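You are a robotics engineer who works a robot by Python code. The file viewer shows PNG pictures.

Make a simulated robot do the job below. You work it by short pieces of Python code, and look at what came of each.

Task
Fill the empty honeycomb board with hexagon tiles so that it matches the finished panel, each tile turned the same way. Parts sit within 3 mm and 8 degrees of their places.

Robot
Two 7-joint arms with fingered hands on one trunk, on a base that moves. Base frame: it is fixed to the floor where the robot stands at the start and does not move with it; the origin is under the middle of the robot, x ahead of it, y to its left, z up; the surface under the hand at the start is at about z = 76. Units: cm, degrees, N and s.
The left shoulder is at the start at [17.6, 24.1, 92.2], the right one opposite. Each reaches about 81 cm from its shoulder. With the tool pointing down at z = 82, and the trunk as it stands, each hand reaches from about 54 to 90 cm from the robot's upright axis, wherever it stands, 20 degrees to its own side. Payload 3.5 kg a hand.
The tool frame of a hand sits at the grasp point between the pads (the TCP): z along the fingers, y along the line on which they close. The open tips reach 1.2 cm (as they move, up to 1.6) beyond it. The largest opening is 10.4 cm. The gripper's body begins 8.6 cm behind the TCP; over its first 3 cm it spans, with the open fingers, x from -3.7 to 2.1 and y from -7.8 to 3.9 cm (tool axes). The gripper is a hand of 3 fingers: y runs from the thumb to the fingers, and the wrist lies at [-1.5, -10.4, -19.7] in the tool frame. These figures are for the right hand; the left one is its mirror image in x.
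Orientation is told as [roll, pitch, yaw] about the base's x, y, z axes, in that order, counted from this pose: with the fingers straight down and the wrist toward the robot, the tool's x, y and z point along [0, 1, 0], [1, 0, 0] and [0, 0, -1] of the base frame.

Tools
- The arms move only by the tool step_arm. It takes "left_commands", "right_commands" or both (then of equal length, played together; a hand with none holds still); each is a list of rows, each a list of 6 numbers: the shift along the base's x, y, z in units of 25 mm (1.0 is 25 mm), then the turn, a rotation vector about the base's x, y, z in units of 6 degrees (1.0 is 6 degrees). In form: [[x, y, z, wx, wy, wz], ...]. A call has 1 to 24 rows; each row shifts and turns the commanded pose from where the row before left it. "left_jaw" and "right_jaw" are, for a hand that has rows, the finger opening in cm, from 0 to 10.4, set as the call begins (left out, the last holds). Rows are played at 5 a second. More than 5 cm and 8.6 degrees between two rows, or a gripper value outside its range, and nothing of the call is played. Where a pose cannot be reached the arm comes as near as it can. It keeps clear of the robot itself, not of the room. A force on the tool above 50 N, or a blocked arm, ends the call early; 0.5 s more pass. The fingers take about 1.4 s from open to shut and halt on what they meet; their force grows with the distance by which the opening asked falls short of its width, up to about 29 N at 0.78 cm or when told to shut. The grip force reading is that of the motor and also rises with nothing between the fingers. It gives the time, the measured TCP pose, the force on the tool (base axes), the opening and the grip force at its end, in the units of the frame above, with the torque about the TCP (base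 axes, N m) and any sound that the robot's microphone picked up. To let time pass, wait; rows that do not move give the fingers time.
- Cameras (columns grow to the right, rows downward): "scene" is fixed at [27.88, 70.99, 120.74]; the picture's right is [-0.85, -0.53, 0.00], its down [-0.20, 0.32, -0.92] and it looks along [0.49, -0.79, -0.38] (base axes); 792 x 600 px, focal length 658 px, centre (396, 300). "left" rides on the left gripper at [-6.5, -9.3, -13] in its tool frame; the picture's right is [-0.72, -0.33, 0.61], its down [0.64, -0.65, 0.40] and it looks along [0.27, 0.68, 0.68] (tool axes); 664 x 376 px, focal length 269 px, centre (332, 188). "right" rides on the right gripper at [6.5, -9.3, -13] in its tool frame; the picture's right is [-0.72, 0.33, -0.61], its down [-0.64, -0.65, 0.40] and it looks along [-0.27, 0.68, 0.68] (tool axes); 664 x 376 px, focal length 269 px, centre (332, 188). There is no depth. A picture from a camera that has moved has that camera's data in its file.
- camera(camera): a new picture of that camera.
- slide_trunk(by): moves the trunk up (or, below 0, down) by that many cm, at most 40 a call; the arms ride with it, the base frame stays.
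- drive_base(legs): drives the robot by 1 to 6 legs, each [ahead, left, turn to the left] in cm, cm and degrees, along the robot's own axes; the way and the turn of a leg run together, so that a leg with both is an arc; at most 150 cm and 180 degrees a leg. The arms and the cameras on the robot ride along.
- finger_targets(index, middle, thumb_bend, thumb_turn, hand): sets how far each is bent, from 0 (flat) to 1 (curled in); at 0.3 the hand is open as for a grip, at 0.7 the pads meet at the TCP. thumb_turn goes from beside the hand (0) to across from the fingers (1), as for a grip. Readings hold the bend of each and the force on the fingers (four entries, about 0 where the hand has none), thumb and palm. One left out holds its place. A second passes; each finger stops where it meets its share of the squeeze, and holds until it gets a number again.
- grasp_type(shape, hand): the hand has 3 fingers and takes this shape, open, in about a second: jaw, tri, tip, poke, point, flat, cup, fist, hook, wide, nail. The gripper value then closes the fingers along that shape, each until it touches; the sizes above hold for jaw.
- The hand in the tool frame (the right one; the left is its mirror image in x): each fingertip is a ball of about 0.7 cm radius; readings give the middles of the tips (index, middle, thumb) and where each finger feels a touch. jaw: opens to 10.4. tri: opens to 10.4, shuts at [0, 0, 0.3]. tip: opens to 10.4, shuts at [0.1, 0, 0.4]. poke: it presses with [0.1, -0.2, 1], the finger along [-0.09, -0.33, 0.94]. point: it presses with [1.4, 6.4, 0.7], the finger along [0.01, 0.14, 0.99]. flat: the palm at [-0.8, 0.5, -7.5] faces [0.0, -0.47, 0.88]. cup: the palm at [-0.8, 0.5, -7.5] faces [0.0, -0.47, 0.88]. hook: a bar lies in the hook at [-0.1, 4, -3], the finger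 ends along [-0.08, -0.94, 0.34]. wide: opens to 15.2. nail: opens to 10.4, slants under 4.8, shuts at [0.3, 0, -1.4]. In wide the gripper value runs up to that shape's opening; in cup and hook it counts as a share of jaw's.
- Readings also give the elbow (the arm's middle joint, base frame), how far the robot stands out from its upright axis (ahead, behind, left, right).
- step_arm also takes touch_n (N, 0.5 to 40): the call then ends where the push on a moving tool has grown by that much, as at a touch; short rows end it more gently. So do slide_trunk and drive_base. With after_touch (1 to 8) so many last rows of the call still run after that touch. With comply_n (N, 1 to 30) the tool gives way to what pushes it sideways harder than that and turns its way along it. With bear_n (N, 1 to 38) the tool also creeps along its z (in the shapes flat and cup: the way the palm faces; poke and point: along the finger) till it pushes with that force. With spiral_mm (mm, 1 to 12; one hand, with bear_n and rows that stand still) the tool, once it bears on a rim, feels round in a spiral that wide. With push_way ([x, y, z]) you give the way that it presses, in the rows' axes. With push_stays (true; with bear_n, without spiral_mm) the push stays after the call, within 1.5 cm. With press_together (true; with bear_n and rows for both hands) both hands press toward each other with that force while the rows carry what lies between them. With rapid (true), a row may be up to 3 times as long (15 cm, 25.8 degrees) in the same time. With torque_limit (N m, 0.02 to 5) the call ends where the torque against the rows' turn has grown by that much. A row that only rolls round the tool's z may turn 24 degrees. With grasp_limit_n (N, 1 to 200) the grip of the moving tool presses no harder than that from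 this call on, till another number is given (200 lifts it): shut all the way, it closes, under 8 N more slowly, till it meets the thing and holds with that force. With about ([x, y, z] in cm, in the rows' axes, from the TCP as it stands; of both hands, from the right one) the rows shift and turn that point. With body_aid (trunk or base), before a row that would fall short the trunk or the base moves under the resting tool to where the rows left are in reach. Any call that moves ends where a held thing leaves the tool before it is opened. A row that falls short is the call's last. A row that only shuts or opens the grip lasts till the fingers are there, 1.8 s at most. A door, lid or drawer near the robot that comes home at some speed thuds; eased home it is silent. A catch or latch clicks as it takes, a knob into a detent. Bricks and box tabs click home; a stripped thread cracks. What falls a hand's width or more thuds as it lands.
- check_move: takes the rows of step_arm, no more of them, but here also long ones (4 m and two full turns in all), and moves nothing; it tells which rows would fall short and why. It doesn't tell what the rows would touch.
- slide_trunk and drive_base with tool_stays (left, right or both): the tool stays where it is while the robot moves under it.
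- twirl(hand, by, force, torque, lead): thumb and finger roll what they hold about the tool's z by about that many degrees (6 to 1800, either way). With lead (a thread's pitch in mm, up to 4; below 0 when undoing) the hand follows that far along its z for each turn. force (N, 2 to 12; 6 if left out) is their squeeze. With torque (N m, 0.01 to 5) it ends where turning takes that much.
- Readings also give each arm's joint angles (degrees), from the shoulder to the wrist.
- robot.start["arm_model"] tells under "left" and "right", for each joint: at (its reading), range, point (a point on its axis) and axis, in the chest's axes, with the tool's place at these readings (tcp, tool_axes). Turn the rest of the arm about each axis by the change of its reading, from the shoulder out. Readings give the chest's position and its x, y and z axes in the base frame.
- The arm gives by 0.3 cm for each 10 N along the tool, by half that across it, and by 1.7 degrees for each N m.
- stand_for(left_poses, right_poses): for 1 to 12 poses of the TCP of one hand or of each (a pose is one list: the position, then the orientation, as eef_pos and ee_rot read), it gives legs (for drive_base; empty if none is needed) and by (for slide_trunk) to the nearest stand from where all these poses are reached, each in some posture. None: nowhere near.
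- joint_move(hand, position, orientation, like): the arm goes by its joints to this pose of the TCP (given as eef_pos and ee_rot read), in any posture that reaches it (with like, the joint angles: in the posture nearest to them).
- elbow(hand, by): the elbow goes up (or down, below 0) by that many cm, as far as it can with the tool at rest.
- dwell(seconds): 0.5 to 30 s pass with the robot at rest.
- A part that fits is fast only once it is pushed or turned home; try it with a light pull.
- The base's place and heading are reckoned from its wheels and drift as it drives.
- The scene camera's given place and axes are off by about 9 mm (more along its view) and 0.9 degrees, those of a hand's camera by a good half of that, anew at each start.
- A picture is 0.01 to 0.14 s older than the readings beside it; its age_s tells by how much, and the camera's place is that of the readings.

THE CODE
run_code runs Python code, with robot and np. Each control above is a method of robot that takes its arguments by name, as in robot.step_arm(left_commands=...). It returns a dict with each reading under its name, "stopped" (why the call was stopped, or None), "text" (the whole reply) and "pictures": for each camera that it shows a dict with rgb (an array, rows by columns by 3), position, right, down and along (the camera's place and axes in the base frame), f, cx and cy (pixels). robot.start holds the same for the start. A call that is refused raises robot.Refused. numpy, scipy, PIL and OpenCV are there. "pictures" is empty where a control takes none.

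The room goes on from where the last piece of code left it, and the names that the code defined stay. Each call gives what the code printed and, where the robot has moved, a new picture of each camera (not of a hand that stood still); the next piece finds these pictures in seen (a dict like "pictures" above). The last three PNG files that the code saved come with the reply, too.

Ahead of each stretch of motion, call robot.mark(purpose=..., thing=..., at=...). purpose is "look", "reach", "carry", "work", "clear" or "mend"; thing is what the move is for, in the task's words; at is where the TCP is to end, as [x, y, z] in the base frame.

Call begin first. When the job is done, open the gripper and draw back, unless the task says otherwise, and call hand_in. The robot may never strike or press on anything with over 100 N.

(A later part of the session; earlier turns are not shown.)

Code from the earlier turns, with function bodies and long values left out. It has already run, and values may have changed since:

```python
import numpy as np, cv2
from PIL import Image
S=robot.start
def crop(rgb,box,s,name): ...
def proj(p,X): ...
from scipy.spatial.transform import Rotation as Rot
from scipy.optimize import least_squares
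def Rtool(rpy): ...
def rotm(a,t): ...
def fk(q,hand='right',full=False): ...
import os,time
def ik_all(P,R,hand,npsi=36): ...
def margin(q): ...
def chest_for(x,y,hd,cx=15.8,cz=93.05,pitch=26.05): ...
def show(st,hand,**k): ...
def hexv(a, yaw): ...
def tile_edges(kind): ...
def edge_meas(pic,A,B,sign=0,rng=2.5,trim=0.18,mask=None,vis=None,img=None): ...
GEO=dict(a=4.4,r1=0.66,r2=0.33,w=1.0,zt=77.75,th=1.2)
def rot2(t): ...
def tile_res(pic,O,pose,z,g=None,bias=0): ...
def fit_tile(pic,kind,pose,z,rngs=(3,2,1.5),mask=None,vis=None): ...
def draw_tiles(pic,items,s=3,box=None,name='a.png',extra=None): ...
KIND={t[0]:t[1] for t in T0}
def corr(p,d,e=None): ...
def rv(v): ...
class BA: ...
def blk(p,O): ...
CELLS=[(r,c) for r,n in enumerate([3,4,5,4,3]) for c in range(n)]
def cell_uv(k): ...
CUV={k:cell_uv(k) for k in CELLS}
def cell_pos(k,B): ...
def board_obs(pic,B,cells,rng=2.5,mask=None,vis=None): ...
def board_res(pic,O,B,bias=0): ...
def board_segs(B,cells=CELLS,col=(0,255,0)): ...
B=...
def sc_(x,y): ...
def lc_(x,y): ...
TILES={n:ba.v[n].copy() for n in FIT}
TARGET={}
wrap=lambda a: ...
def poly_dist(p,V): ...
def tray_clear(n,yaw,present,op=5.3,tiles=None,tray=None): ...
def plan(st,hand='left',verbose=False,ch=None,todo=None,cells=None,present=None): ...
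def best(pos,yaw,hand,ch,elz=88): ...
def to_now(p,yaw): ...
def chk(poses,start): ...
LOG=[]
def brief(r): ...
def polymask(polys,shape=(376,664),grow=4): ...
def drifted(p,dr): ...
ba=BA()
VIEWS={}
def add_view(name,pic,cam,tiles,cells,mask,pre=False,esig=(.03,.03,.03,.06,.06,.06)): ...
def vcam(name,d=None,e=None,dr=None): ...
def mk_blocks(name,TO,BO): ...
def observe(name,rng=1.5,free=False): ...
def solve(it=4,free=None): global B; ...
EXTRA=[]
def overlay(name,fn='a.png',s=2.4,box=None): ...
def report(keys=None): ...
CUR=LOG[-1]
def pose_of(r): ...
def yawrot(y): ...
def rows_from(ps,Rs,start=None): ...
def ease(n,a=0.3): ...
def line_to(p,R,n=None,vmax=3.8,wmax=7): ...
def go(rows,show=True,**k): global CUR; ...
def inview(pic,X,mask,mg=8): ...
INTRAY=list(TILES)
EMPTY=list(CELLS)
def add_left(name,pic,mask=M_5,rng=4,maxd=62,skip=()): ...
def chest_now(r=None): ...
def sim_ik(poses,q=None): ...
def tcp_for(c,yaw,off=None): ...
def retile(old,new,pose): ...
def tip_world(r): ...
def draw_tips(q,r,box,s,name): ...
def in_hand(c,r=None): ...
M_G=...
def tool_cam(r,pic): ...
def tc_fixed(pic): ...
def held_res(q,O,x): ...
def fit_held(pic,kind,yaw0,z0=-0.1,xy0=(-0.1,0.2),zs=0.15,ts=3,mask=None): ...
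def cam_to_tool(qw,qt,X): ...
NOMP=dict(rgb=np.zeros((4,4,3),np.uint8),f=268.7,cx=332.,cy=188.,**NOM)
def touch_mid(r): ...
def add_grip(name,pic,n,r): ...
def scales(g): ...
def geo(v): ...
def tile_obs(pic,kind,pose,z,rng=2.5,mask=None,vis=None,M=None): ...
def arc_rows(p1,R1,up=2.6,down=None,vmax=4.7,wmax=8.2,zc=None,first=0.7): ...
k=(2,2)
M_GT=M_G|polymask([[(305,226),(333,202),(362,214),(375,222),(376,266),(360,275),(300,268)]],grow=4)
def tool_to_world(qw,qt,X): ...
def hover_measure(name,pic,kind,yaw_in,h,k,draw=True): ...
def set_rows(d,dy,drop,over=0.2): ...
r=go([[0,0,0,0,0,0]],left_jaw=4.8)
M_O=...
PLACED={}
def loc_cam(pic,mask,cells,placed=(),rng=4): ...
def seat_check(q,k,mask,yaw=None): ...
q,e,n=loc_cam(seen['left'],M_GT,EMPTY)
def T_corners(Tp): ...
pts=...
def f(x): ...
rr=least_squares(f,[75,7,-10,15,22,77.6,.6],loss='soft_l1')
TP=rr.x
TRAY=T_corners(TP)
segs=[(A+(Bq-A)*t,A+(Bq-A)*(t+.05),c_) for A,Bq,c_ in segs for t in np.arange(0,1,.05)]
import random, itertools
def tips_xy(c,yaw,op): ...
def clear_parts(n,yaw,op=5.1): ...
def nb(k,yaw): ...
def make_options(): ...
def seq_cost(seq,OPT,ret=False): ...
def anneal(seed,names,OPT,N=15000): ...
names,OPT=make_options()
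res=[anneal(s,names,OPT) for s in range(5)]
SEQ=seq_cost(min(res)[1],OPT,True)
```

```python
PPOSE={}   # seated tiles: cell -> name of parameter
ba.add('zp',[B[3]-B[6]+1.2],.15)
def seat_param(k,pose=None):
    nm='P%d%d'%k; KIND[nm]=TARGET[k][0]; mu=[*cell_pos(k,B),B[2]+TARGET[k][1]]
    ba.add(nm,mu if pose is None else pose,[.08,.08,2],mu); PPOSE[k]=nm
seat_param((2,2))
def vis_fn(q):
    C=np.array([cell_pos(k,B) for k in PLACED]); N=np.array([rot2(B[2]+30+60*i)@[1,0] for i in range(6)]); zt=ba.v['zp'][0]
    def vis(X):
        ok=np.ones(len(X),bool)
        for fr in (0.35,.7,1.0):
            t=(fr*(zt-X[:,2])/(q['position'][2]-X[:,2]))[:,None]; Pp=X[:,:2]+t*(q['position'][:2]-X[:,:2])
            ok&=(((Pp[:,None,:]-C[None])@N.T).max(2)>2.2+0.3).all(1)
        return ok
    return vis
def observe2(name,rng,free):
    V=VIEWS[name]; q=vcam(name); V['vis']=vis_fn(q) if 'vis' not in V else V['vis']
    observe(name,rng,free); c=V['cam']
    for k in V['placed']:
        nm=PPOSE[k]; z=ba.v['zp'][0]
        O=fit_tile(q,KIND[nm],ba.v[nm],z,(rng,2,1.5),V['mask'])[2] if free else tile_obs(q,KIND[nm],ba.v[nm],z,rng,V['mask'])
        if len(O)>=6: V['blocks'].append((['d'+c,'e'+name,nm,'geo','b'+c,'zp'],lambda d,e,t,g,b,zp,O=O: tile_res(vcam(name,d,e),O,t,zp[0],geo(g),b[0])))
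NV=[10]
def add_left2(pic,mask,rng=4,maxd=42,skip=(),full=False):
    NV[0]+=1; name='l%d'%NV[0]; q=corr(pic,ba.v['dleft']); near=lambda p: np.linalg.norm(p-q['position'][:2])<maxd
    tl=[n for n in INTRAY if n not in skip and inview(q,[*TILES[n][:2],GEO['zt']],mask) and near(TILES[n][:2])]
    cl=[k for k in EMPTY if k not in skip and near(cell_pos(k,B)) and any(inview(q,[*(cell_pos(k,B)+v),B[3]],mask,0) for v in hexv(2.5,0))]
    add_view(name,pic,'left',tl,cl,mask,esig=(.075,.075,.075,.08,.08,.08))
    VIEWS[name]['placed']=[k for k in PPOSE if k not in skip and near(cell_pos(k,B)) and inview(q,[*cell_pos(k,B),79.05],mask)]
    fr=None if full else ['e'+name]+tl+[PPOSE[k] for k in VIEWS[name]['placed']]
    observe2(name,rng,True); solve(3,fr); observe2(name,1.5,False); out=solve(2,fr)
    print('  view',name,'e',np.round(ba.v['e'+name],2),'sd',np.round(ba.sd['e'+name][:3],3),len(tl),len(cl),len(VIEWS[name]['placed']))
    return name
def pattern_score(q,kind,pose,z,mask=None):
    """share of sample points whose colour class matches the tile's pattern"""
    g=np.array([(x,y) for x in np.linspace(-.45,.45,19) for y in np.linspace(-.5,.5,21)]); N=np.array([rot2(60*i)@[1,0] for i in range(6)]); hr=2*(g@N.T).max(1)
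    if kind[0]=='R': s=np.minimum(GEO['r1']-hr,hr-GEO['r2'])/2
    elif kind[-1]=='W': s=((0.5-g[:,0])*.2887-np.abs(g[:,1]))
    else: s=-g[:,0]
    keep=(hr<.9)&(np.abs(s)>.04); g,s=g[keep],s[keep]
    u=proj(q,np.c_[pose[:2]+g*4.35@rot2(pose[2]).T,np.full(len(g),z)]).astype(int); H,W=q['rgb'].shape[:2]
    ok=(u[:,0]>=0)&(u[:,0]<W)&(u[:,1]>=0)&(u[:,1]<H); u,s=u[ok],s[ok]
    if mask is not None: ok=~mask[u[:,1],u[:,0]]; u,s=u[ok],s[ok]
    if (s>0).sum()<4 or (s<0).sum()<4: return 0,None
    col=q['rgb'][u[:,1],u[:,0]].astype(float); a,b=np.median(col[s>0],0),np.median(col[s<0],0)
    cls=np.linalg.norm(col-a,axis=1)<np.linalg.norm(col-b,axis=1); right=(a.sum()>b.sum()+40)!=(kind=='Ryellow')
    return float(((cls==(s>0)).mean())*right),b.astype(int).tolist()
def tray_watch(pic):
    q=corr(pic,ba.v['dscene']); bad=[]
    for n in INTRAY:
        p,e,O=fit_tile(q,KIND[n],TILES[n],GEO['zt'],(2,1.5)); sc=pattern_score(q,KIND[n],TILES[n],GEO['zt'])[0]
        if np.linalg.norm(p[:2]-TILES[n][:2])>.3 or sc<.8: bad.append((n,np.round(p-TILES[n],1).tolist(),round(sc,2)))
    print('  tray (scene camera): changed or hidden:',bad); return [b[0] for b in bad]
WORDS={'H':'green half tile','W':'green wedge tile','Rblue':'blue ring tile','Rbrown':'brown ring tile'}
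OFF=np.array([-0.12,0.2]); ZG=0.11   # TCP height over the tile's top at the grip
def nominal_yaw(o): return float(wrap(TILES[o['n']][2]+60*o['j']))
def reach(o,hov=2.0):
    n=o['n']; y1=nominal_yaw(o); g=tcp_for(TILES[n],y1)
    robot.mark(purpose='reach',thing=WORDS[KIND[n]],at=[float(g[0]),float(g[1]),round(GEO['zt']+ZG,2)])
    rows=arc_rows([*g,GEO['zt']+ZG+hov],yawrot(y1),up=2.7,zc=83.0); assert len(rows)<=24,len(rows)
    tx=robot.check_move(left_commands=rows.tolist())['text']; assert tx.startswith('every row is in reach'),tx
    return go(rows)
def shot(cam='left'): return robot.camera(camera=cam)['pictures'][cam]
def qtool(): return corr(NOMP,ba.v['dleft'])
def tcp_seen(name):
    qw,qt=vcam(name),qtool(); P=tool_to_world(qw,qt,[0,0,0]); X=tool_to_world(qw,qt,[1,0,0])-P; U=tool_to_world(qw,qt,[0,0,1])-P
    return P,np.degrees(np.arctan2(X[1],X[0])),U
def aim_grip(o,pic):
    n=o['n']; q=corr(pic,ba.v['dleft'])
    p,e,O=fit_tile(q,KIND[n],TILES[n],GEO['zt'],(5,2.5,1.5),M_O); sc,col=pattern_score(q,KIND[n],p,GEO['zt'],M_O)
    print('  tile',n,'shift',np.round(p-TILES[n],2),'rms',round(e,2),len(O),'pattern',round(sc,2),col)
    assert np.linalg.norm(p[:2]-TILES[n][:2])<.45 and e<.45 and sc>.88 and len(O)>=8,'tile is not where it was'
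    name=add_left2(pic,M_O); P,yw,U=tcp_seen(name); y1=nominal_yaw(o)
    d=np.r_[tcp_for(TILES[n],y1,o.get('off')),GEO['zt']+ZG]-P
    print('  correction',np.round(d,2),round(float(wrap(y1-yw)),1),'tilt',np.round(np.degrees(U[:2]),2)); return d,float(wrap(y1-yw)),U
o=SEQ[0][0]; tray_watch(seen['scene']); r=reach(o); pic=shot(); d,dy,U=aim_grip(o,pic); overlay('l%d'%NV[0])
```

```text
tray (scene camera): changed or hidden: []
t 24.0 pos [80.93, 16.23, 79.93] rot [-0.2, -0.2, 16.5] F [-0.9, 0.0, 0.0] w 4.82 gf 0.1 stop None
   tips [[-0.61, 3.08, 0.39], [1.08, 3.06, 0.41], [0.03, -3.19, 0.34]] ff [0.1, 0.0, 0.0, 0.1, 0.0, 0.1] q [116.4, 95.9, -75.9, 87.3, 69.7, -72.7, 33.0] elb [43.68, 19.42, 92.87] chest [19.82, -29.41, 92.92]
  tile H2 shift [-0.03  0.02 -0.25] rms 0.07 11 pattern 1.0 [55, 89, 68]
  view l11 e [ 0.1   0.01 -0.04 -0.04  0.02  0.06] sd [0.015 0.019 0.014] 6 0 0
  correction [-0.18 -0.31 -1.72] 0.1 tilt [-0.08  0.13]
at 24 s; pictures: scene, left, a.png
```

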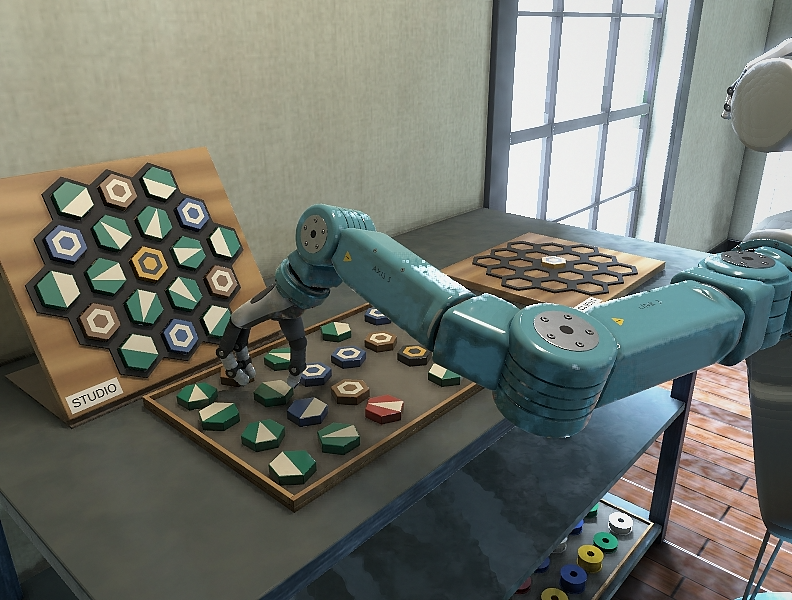

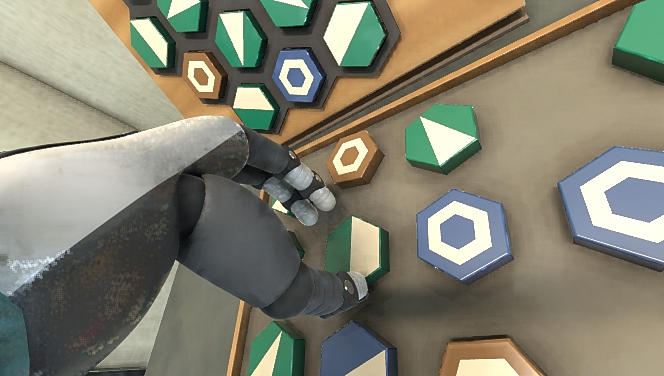

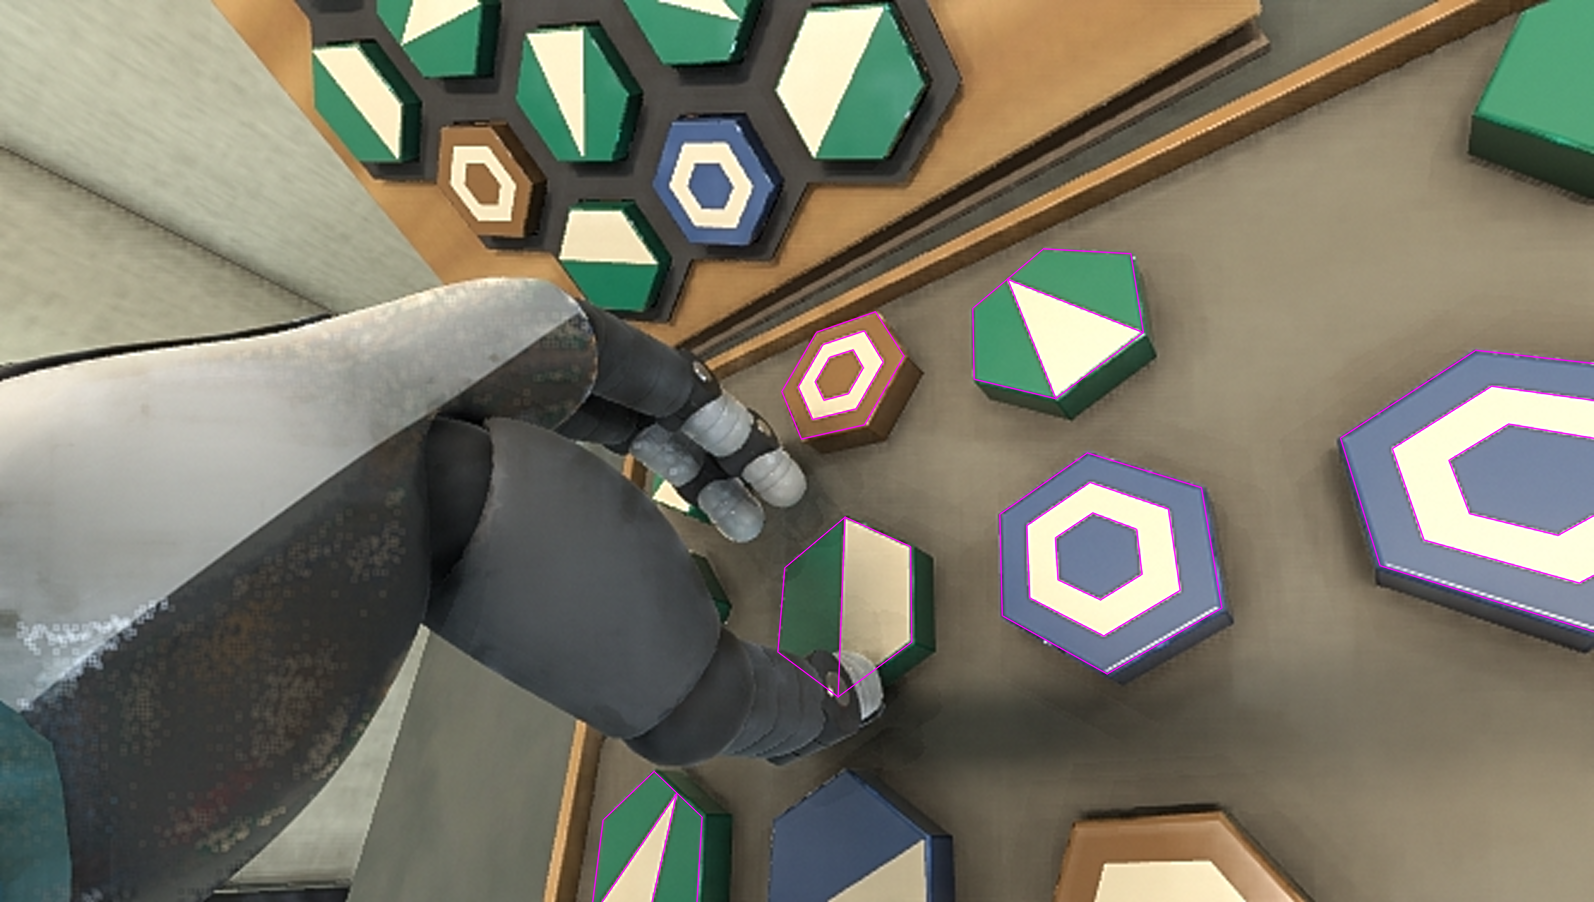

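```python
print(solve(2)); report(['geo','B','dleft'])
EST={}
def pose_of(r):
    if r is CUR and EST.get('t')==r['t']: return EST['p'].copy(),EST['R']
    return np.array(r['left_eef_pos'],float), Rot.from_euler('xyz',r['left_ee_rot'],degrees=True)
def set_est(name):
    P,yw,U=tcp_seen(name); Rm=Rot.from_rotvec(np.cross([0,0,1],U))*yawrot(yw); EST.update(t=CUR['t'],p=P,R=Rm)
def take(o,op=5.3):
    name='l%d'%NV[0]; n=o['n']; P,yw,U=tcp_seen(name); y1=nominal_yaw(o)
    d=np.r_[tcp_for(TILES[n],y1,o.get('off')),GEO['zt']+ZG]-P; dy=float(wrap(y1-yw)); lev=-np.degrees(np.cross([0,0,1],U))
    fr=[.2,.25,.25,.2,.1]; rows=[[0,0,d[2]*f/2.5,0,0,0] for f in fr]; rows[0][:2]=d[:2]/2.5; rows[0][3:]=[lev[0]/6,lev[1]/6,dy/6]
    r=go(rows,left_jaw=op,touch_n=5,show=False); print('  down',r['left_eef_pos'],r['left_force'],r['left_finger forces'],r['stopped']); assert not r['stopped'] and max(r['left_finger forces'])<2.5
    r=go([[0,0,0,0,0,0]],left_jaw=0,grasp_limit_n=10,show=False)
    print('  grip w',r['left_grip_width'],'f',r['left_grip_force'],r['left_finger forces'],r.get('left_touch'),r['left_force'])
    assert 3.7<r['left_grip_width']<4.3 and r['left_grip_force']>7 and np.shape(r.get('left_touch'))==(3,3),'grip'
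    pic=shot(); new=n+'g'; retile(n,new,TILES[n]); name=add_left2(pic,M_G); ym=touch_mid(r)
    EXTRA.append((['dleft','e'+name,new,'geo'],lambda d,e,t,g: np.array([(cam_to_tool(vcam(name,d,e),corr(NOMP,d),[t[0],t[1],g[4]])[0]-ym)/0.04*0.22])))
    solve(2,['e'+name,new]); INTRAY.remove(new); set_est(name)
    h=cam_to_tool(vcam(name),qtool(),[*TILES[new][:2],GEO['zt']]); yin=float(wrap(TILES[new][2]-tcp_seen(name)[1]))
    print('  in hand',np.round(h,2),round(yin,1),'touch mid',round(ym,2),'moved',np.round(TILES[new]-TILES[n],2))
    o.update(h=h,yin=yin,gview=name,gname=new,ym=ym)
def carry(o,hov=1.75):
    k=o['k']; h=o['h']; y2=B[2]+TARGET[k][1]-o['yin']
    y2=o['y2']+((y2-o['y2']+30)%60-30 if KIND[o['n']][0]=='R' else float(wrap(y2-o['y2']))); assert abs(y2-o['y2'])<8
    g=tcp_for(cell_pos(k,B),y2,h[:2]); zs=B[3]-B[6]+1.2-h[2]
    robot.mark(purpose='carry',thing=WORDS[KIND[o['n']]]+' to its cell',at=[float(g[0]),float(g[1]),float(zs)])
    rows=arc_rows([*g,zs+hov],yawrot(y2),up=3.0,zc=83.2); assert len(rows)<=24,len(rows)
    tx=robot.check_move(left_commands=rows.tolist())['text']; assert tx.startswith('every row is in reach'),tx
    r=go(rows); assert not r['stopped'] and 3.7<r['left_grip_width']<4.3
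def aim_cell(o,draw=None,mask=None):
    k=o['k']; kind=KIND[o['n']]; pic=shot(); name=add_left2(pic,M_GT,skip=(k,)); set_est(name); qw,qt=vcam(name),qtool()
    h=cam_to_tool(vcam(o['gview']),qt,[*TILES[o['gname']][:2],GEO['zt']])
    pose,e,x,sd,_,n=fit_held(pic,kind,o['yin'],h[2],h[:2]); sc,col=pattern_score(tc_fixed(pic),kind,pose,h[2],M_G)
    W=tool_to_world(qw,qt,[pose[0],pose[1],h[2]]); ywt=tcp_seen(name)[1]+pose[2]
    dy=B[2]+TARGET[k][1]-ywt; dy=(dy+30)%60-30 if kind[0]=='R' else float(wrap(dy)); d=cell_pos(k,B)-W[:2]; drop=W[2]-(B[3]-B[6]+1.2)
    tm=touch_mid(CUR) if np.shape(CUR.get('left_touch'))==(3,3) else np.nan
    print('  held',np.round(pose,2),'slip',np.round(pose[:2]-h[:2],2),'touch mid',round(tm,2),'rms',round(e,2),n,'pattern',round(sc,2),'free dz,tilt',np.round(x[3:]-[h[2],0,0],2))
    print('  need',np.round(d,2),'dyaw',round(dy,1),'drop',round(drop,2))
    if draw: draw_tiles(qw,[(kind,np.r_[W[:2],ywt],W[2])]+[(KIND[PPOSE[c]],ba.v[PPOSE[c]],ba.v['zp'][0]) for c in VIEWS[name]['placed']],2.6,(170,0,664,376),draw,board_segs(B,EMPTY))
    assert e<.45 and sc>.88 and np.linalg.norm(pose[:2]-h[:2])<.25 and np.abs(ba.v['e'+name][:3]).max()<.3 and np.linalg.norm(d)<.8 and abs(dy)<5,'check'
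    return d,dy,drop
take(o); carry(o); d,dy,drop=aim_cell(o,'a.png')
```

```text
(2508, np.float64(0.09877920670853288))
geo [ 4.299  0.698  0.396  0.991 78.02   4.402  4.23 ] [0.008 0.001 0.001 0.006 0.221 0.008 0.008]
B [ 65.565 -47.82  -10.037  78.117   6.202   4.519   0.279] [0.061 0.067 0.056 0.222 0.006 0.005 0.007]
dleft [ 0.331  0.09   0.104 -0.108  0.07   0.392] [0.143 0.102 0.155 0.045 0.041 0.047]
  down [80.66, 15.76, 78.29] [-0.1, 0.0, 0.0] [0.1, 0.1, 0.1, 0.1, 0.1, 0.1] None
  grip w 4.0 f 9.8 [5.4, 3.2, 0.0, 0.0, 8.4, 0.1] [[-0.52, 2.21, 0.46], [1.08, 2.26, 0.45], [0.01, -2.22, 0.29]] [0.3, 0.1, -0.4]
  view l12 e [-0.02  0.02  0.08  0.   -0.02 -0.  ] sd [0.009 0.012 0.01 ] 6 0 0
  in hand [-0.02  0.28 -0.14] 60.8 touch mid 0.01 moved [-0.   -0.01  0.75]
t 30.7 pos [77.09, -44.1, 80.85] rot [-0.2, 0.3, -40.9] F [0.5, -0.7, -0.8] w 3.92 gf 10.4 stop None
   tips [[-0.53, 2.7, 0.45], [1.06, 2.72, 0.42], [0.07, -2.74, 0.29]] ff [5.5, 3.1, 0.0, 0.1, 8.7, 0.0] q [117.7, 25.8, -75.9, 78.8, 66.9, -74.8, 36.8] elb [61.79, -10.52, 93.56] chest [19.82, -29.39, 92.94]
  view l13 e [-0.07 -0.03 -0.09 -0.1  -0.06 -0.1 ] sd [0.012 0.011 0.01 ] 0 9 1
  held [-5.00e-02  3.10e-01  6.09e+01] slip [-0.03  0.02] touch mid -0.0 rms 0.06 8 pattern 1.0 free dz,tilt [-0.02 -0.1   1.07]
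  need [0.01 0.16] dyaw -0.1 drop 1.64
at 31 s; pictures: scene, left, a.png
```

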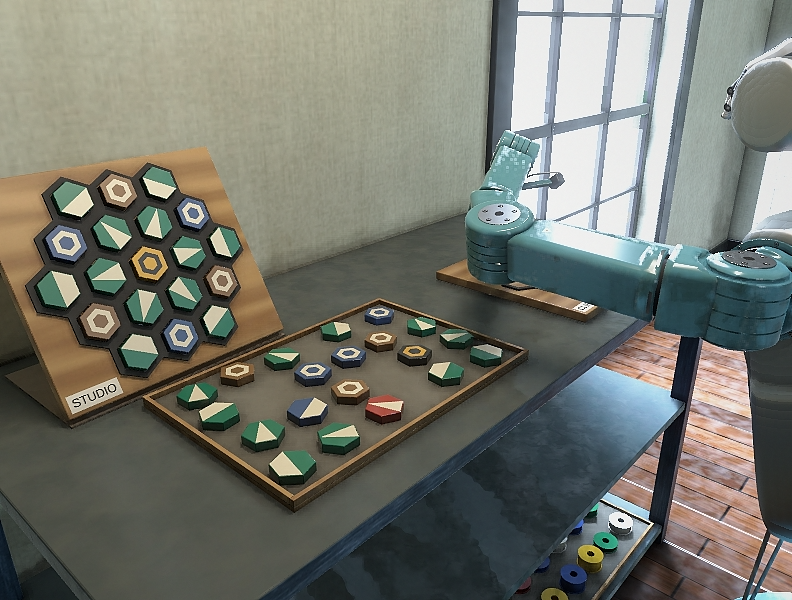

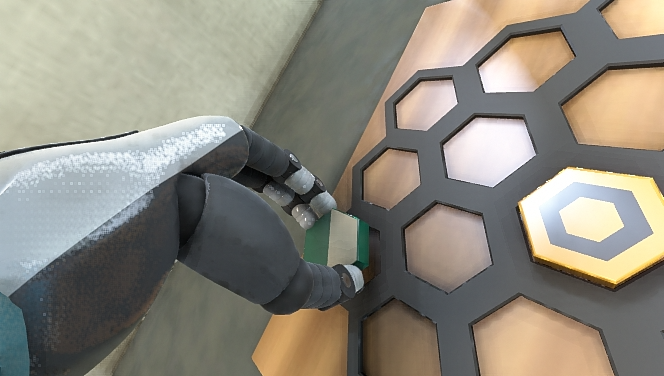

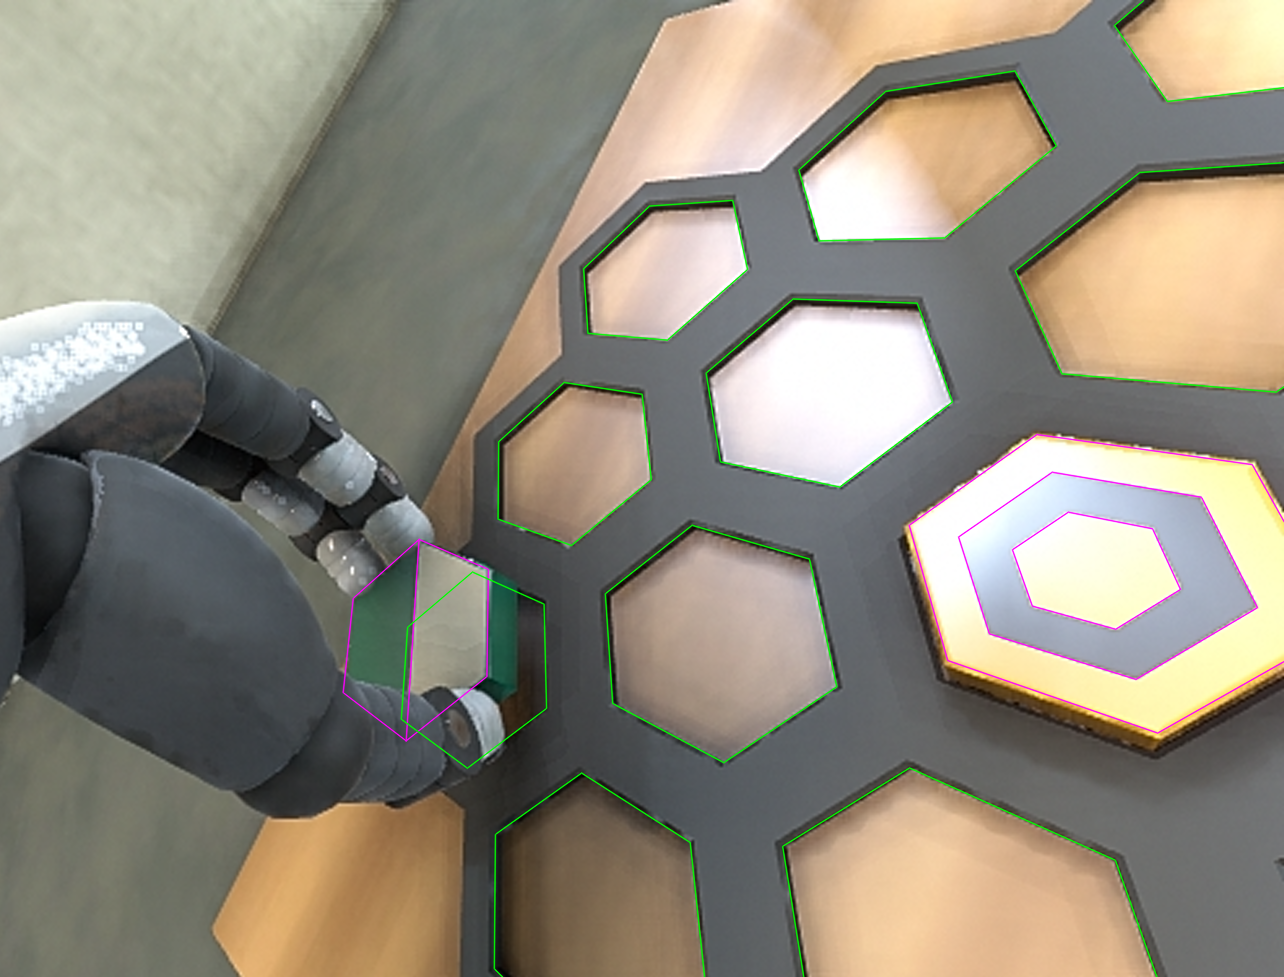

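```python
def lower(o,d,dy,drop):
    h=o['h']; left=0.15-(-h[2]-0.14)   # height over the cell floor when the fingertips meet the rim
    dz=drop-left; U=tcp_seen('l%d'%NV[0])[2]; lev=-np.degrees(np.cross([0,0,1],U))
    fr=[.18,.27,.25,.16,.09,.05]; rows=[[0,0,-dz*f/2.5,0,0,0] for f in fr]; rows[0][:2]=d/2.5; rows[0][3:]=[lev[0]/6,lev[1]/6,dy/6]
    r=go(rows,touch_n=5,show=False); print('  lowered',r['left_eef_pos'],r['left_force'],r['left_finger forces'],r['stopped'])
    d,dy,drop=aim_cell(o)
    assert drop<0.30 and np.linalg.norm(d)<0.17 and abs(dy)<3,'not in the opening'
def let_go(o,op=4.8,draw='a.png'):
    k=o['k']; robot.mark(purpose='clear',thing=WORDS[KIND[o['n']]],at=CUR['left_eef_pos'])
    r=go([[0,0,0,0,0,0]],left_jaw=op,show=False); print('  open',r['left_grip_width'],r['left_finger forces'],r['left_force'],r.get('left_touch'),[t for t in r if 'sound' in t or 'heard' in t])
    pic=shot(); name=add_left2(pic,M_GT,skip=(k,)); set_est(name); q=vcam(name)
    pose=seat_check(q,k,M_O); EMPTY.remove(k); PLACED[k]=o['n']; seat_param(k,pose); o['done']=True
    if draw: crop((255*(pic['rgb']/255.)**0.75).astype(np.uint8),(250,140,470,340),4,draw)
    assert np.linalg.norm(pose[:2]-cell_pos(k,B))<.16,'seat'
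lower(o,d,dy,drop); let_go(o)
```

```text
lowered [77.17, -43.82, 79.54] [0.7, -0.5, 0.9] [6.2, 3.7, 0.0, 0.0, 9.2, 0.1] None
  view l14 e [-0.09  0.16 -0.08 -0.02 -0.02 -0.06] sd [0.01  0.008 0.008] 0 8 1
  held [3.000e-02 3.300e-01 5.747e+01] slip [0.06 0.05] touch mid 0.0 rms 0.25 8 pattern 1.0 free dz,tilt [-0.02 -0.65  1.56]
  need [-0.02 -0.06] dyaw 3.3 drop 0.26
Traceback (most recent call last):
  File "code40", line 16, in <module>
    lower(o,d,dy,drop); let_go(o)
    ~~~~~^^^^^^^^^^^^^
  File "code40", line 8, in lower
    assert drop<0.30 and np.linalg.norm(d)<0.17 and abs(dy)<3,'not in the opening'
           ^^^^^^^^^^^^^^^^^^^^^^^^^^^^^^^^^^^^^^^^^^^^^^^^^^
AssertionError: not in the opening
at 32 s; pictures: scene, left
```

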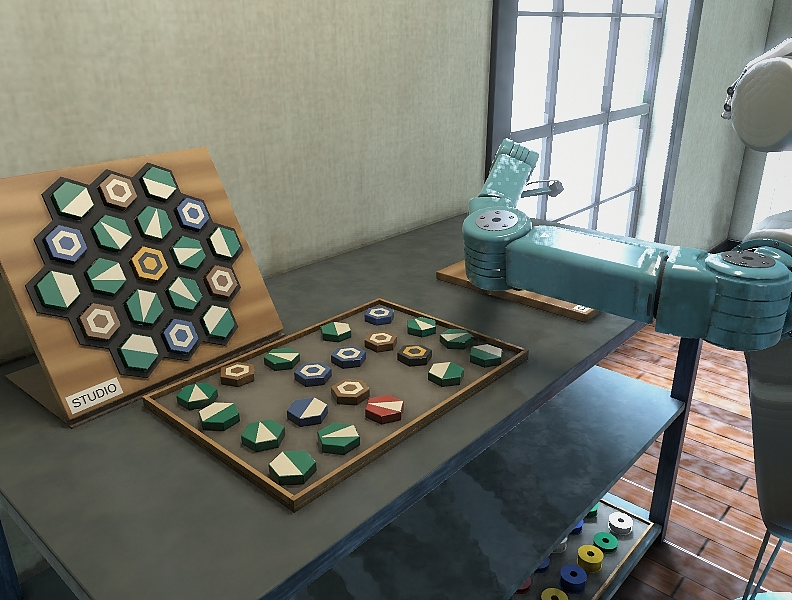

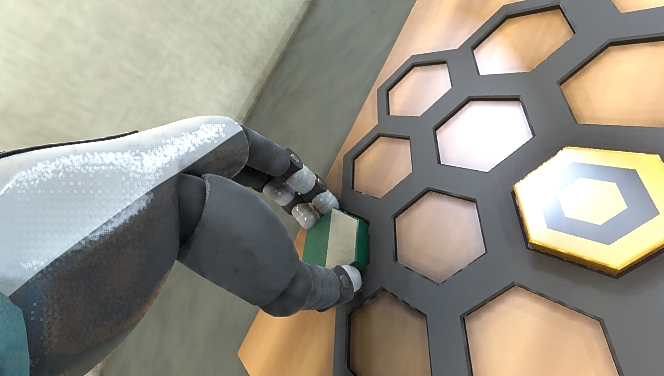

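```python
old_pic=VIEWS['l14']['pic']; pic=shot(); print(old_pic['age_s'],pic['age_s'],old_pic['position'],pic['position'])
tiles_=[]
for p_ in (VIEWS['l13']['pic'],old_pic,pic):
    pose,e,x,sd,q,n=fit_held(p_,'H',o['yin'],o['h'][2],o['h'][:2]); print(np.round(pose,2),round(e,2),n)
    q=dict(q); q['rgb']=(255*(p_['rgb']/255.)**0.65).astype(np.uint8)
    draw_tiles(q,[('H',pose,o['h'][2])],6,(295,190,385,300),'t.png'); tiles_.append(np.array(Image.open('t.png')))
os.remove('t.png'); Image.fromarray(np.hstack(tiles_)).save('a.png')
name=add_left2(pic,M_GT,skip=(o['k'],)); print(tcp_seen('l13'),tcp_seen('l14'),tcp_seen(name))
```

```text
0.053 0.053 [ 65.86 -42.74  92.54] [ 65.86 -42.74  92.54]
[-5.00e-02  3.10e-01  6.09e+01] 0.06 8
[3.000e-02 3.300e-01 5.747e+01] 0.25 8
[3.000e-02 3.300e-01 5.747e+01] 0.24 8
  view l15 e [-0.09  0.16 -0.08 -0.02 -0.02 -0.06] sd [0.01  0.007 0.008] 0 8 1
(array([ 77.05178432, -44.01587556,  80.81409811]), np.float64(-40.82937523520337), array([ 3.67106295e-03, -9.22008660e-05,  9.99993257e-01])) (array([ 76.99812982, -43.75028692,  79.43577091]), np.float64(-40.78436556340606), array([0.00391949, 0.00100556, 0.99999181])) (array([ 76.99785856, -43.75034286,  79.43631936]), np.float64(-40.783362277021965), array([3.91860181e-03, 9.61188995e-04, 9.99991860e-01]))
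at 32 s; pictures: a.png
```

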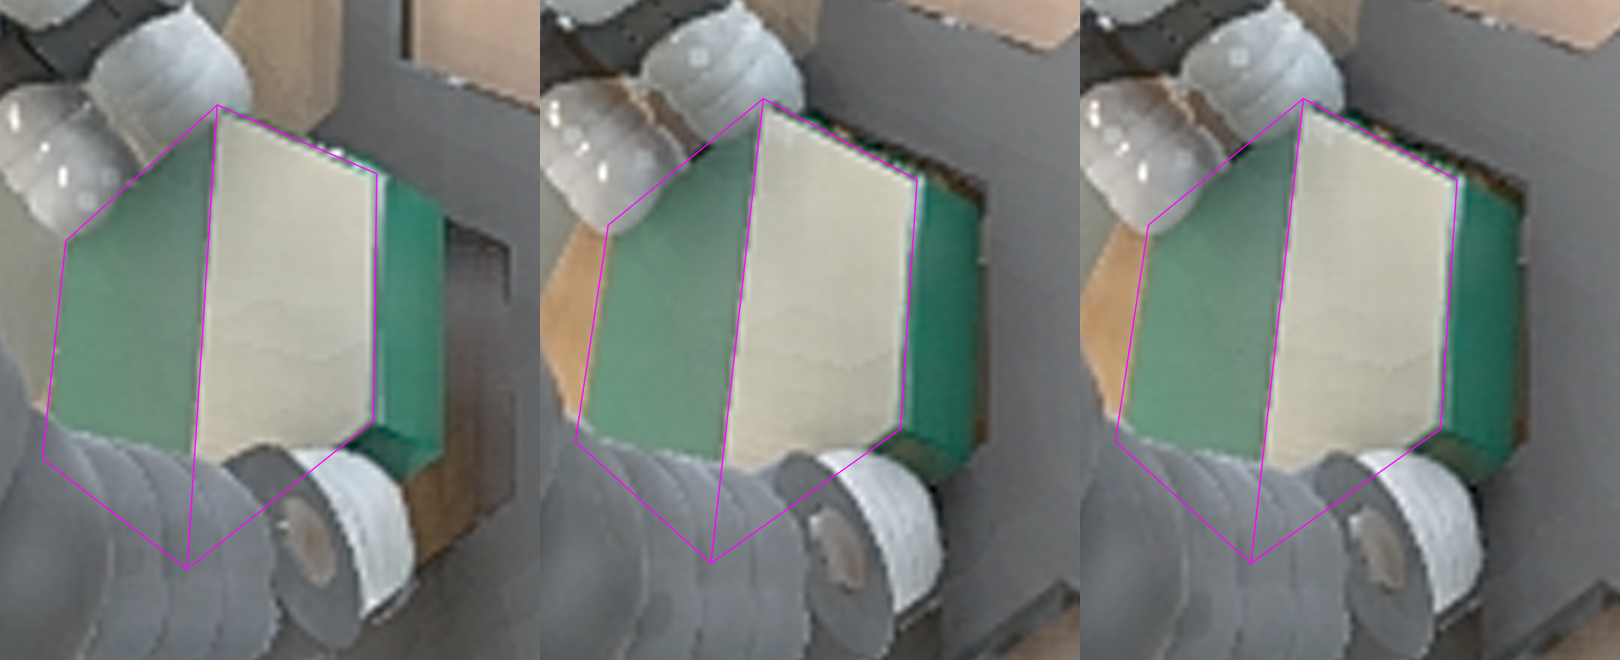

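```python
for r_ in LOG[-4:]: print(r_['t'],r_['left_eef_pos'],r_['left_ee_rot'],r_['left_fingertips'],r_.get('left_touch'),r_['left_force'],r_['left_moment'],r_['left_bend'],r_['chest position'])
print(CUR['text'][:600])
a=np.hstack([VIEWS['l12']['pic']['rgb'][150:320,260:400],VIEWS['l13']['pic']['rgb'][150:320,260:400],pic['rgb'][150:320,260:400]])
Image.fromarray((255*(a/255.)**0.65).astype(np.uint8)).resize((a.shape[1]*4,a.shape[0]*4),Image.LANCZOS).save('a.png')
```

```text
25.4 [80.66, 15.76, 78.29] [0.3, 0.0, 16.4] [[-0.5, 3.22, 0.45], [1.13, 3.25, 0.43], [0.01, -3.36, 0.35]] None [-0.1, 0.0, 0.0] [-0.02, -0.02, -0.01] [0.5, 0.5, 0.5, 1.0] [19.83, -29.4, 92.92]
26.7 [80.67, 15.76, 78.28] [0.3, 0.0, 16.4] [[-0.69, 2.73, 0.43], [1.06, 2.72, 0.42], [0.07, -2.74, 0.29]] [[-0.52, 2.21, 0.46], [1.08, 2.26, 0.45], [0.01, -2.22, 0.29]] [0.3, 0.1, -0.4] [0.01, 0.02, 0.01] [0.55, 0.55, 0.54, 1.0] [19.83, -29.4, 92.92]
30.7 [77.09, -44.1, 80.85] [-0.2, 0.3, -40.9] [[-0.53, 2.7, 0.45], [1.06, 2.72, 0.42], [0.07, -2.74, 0.29]] [[-0.49, 2.16, 0.47], [1.09, 2.15, 0.42], [-0.06, -2.16, 0.27]] [0.5, -0.7, -0.8] [-0.01, -0.02, 0.0] [0.55, 0.55, 0.55, 1.0] [19.82, -29.39, 92.94]
32.2 [77.17, -43.82, 79.54] [-0.3, 0.2, -40.8] [[-0.67, 2.58, 0.42], [1.06, 2.72, 0.42], [0.1, -2.76, 0.18]] [[-0.67, 2.16, 0.41], [1.06, 2.33, 0.41], [0.13, -2.24, 0.33]] [0.7, -0.5, 0.9] [0.02, -0.02, 0.0] [0.55, 0.55, 0.54, 1.0] [19.83, -29.41, 92.94]
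t: 32.2
left_eef_pos: [77.17, -43.82, 79.54]
left_ee_rot: [-0.3, 0.2, -40.8]
left_force: [0.7, -0.5, 0.9]
left_moment: [0.02, -0.02, 0.0]
left_grip_width: 3.93
left_grip_force: 9.8
left_shape: jaw
left_bend: [0.55, 0.55, 0.54, 1.0]
left_finger forces: [6.2, 3.7, 0.0, 0.0, 9.2, 0.1]
left_fingertips: [[-0.67, 2.58, 0.42], [1.06, 2.72, 0.42], [0.1, -2.76, 0.18]]
left_touch: [[-0.67, 2.16, 0.41], [1.06, 2.33, 0.41], [0.13, -2.24, 0.33]]
left_joint angles: [116.2, 26.7, -76.2, 80.2, 65.8, -73.8, 37.6]
left_elbow: [61.5, -9.97, 92.78]
right_eef_pos: [36.86, -69.84, 105.28]
right_ee_rot: [0.0, 0.0, -
at 32 s; pictures: a.png
```

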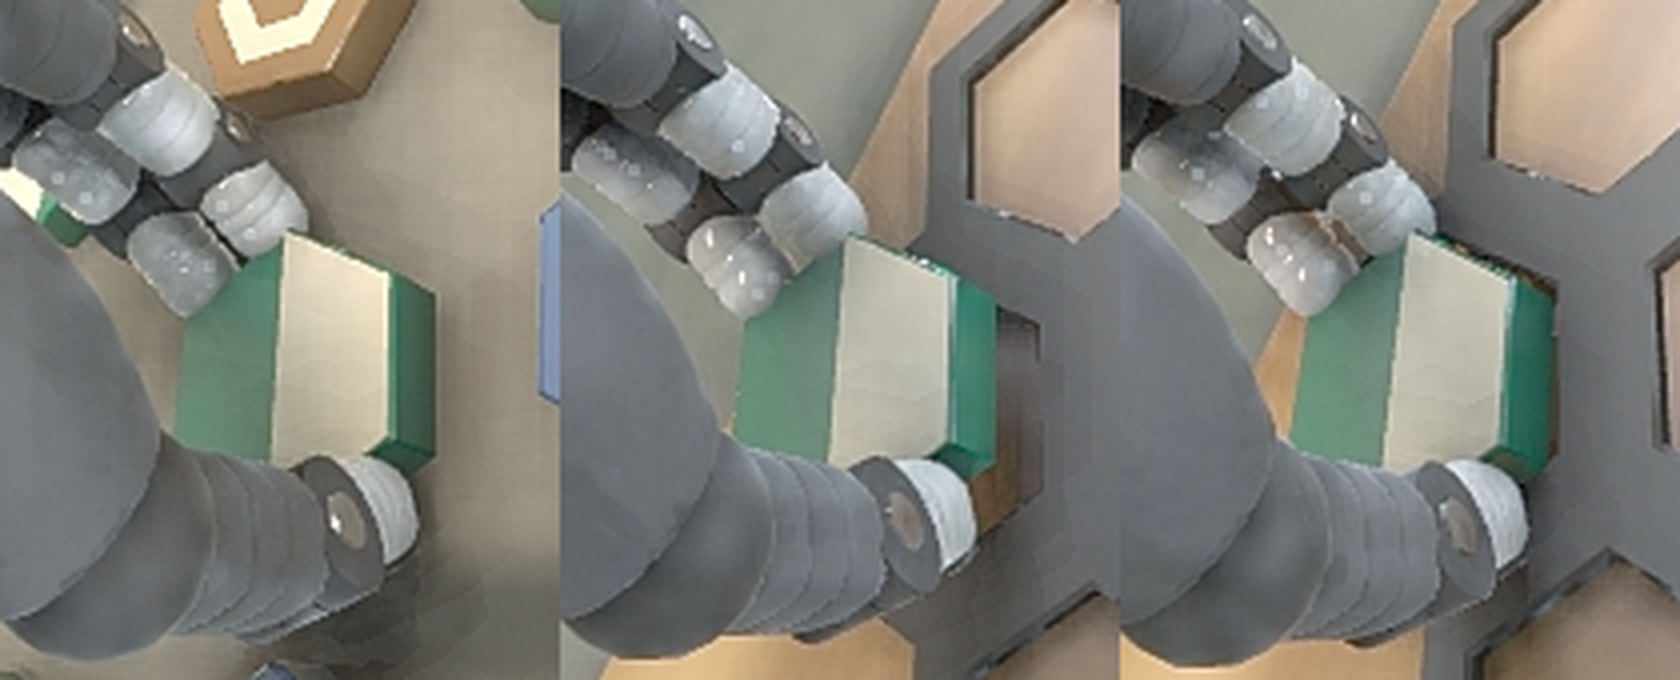

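```python
r=go([[-0.02/2.5,-0.05/2.5,-0.05/2.5,0,0,2.3/6],[0,0,-0.07/2.5,0,0,0]],touch_n=6)
d,dy,drop=aim_cell(o)
assert drop<0.27 and abs(dy)<2.5
let_go(o)
```

```text
t 32.7 pos [77.09, -43.79, 79.37] rot [-0.2, 0.2, -38.8] F [0.8, -1.0, 1.6] w 4.01 gf 10.3 stop None
   tips [[-0.55, 2.64, 0.39], [1.06, 2.72, 0.42], [0.1, -2.76, 0.18]] ff [6.1, 3.6, 0.0, 0.1, 8.6, 0.1] q [116.2, 26.4, -76.5, 80.5, 64.6, -74.5, 40.1] elb [61.77, -9.99, 92.92] chest [19.81, -29.41, 92.94]
  view l16 e [-0.12 -0.12 -0.06 -0.06 -0.02 -0.01] sd [0.01  0.007 0.007] 0 8 1
  held [3.000e-02 3.300e-01 5.788e+01] slip [0.05 0.05] touch mid -0.0 rms 0.12 8 pattern 1.0 free dz,tilt [-0.   -0.16 -0.21]
  need [-0.   -0.02] dyaw 0.9 drop 0.19
  open 4.63 [0.3, 0.0, 0.0, 0.0, 0.0, 0.0] [0.6, 0.0, 0.0] None []
  view l17 e [-0.12 -0.11 -0.06 -0.05 -0.02  0.  ] sd [0.01  0.007 0.007] 0 8 1
(0, 0) H off [0.06 0.01] dyaw -0.3 rms 0.31 9 | free: dz 0.09 tilt [-0.6 -0.5]
at 34 s; pictures: scene, left, a.png
```

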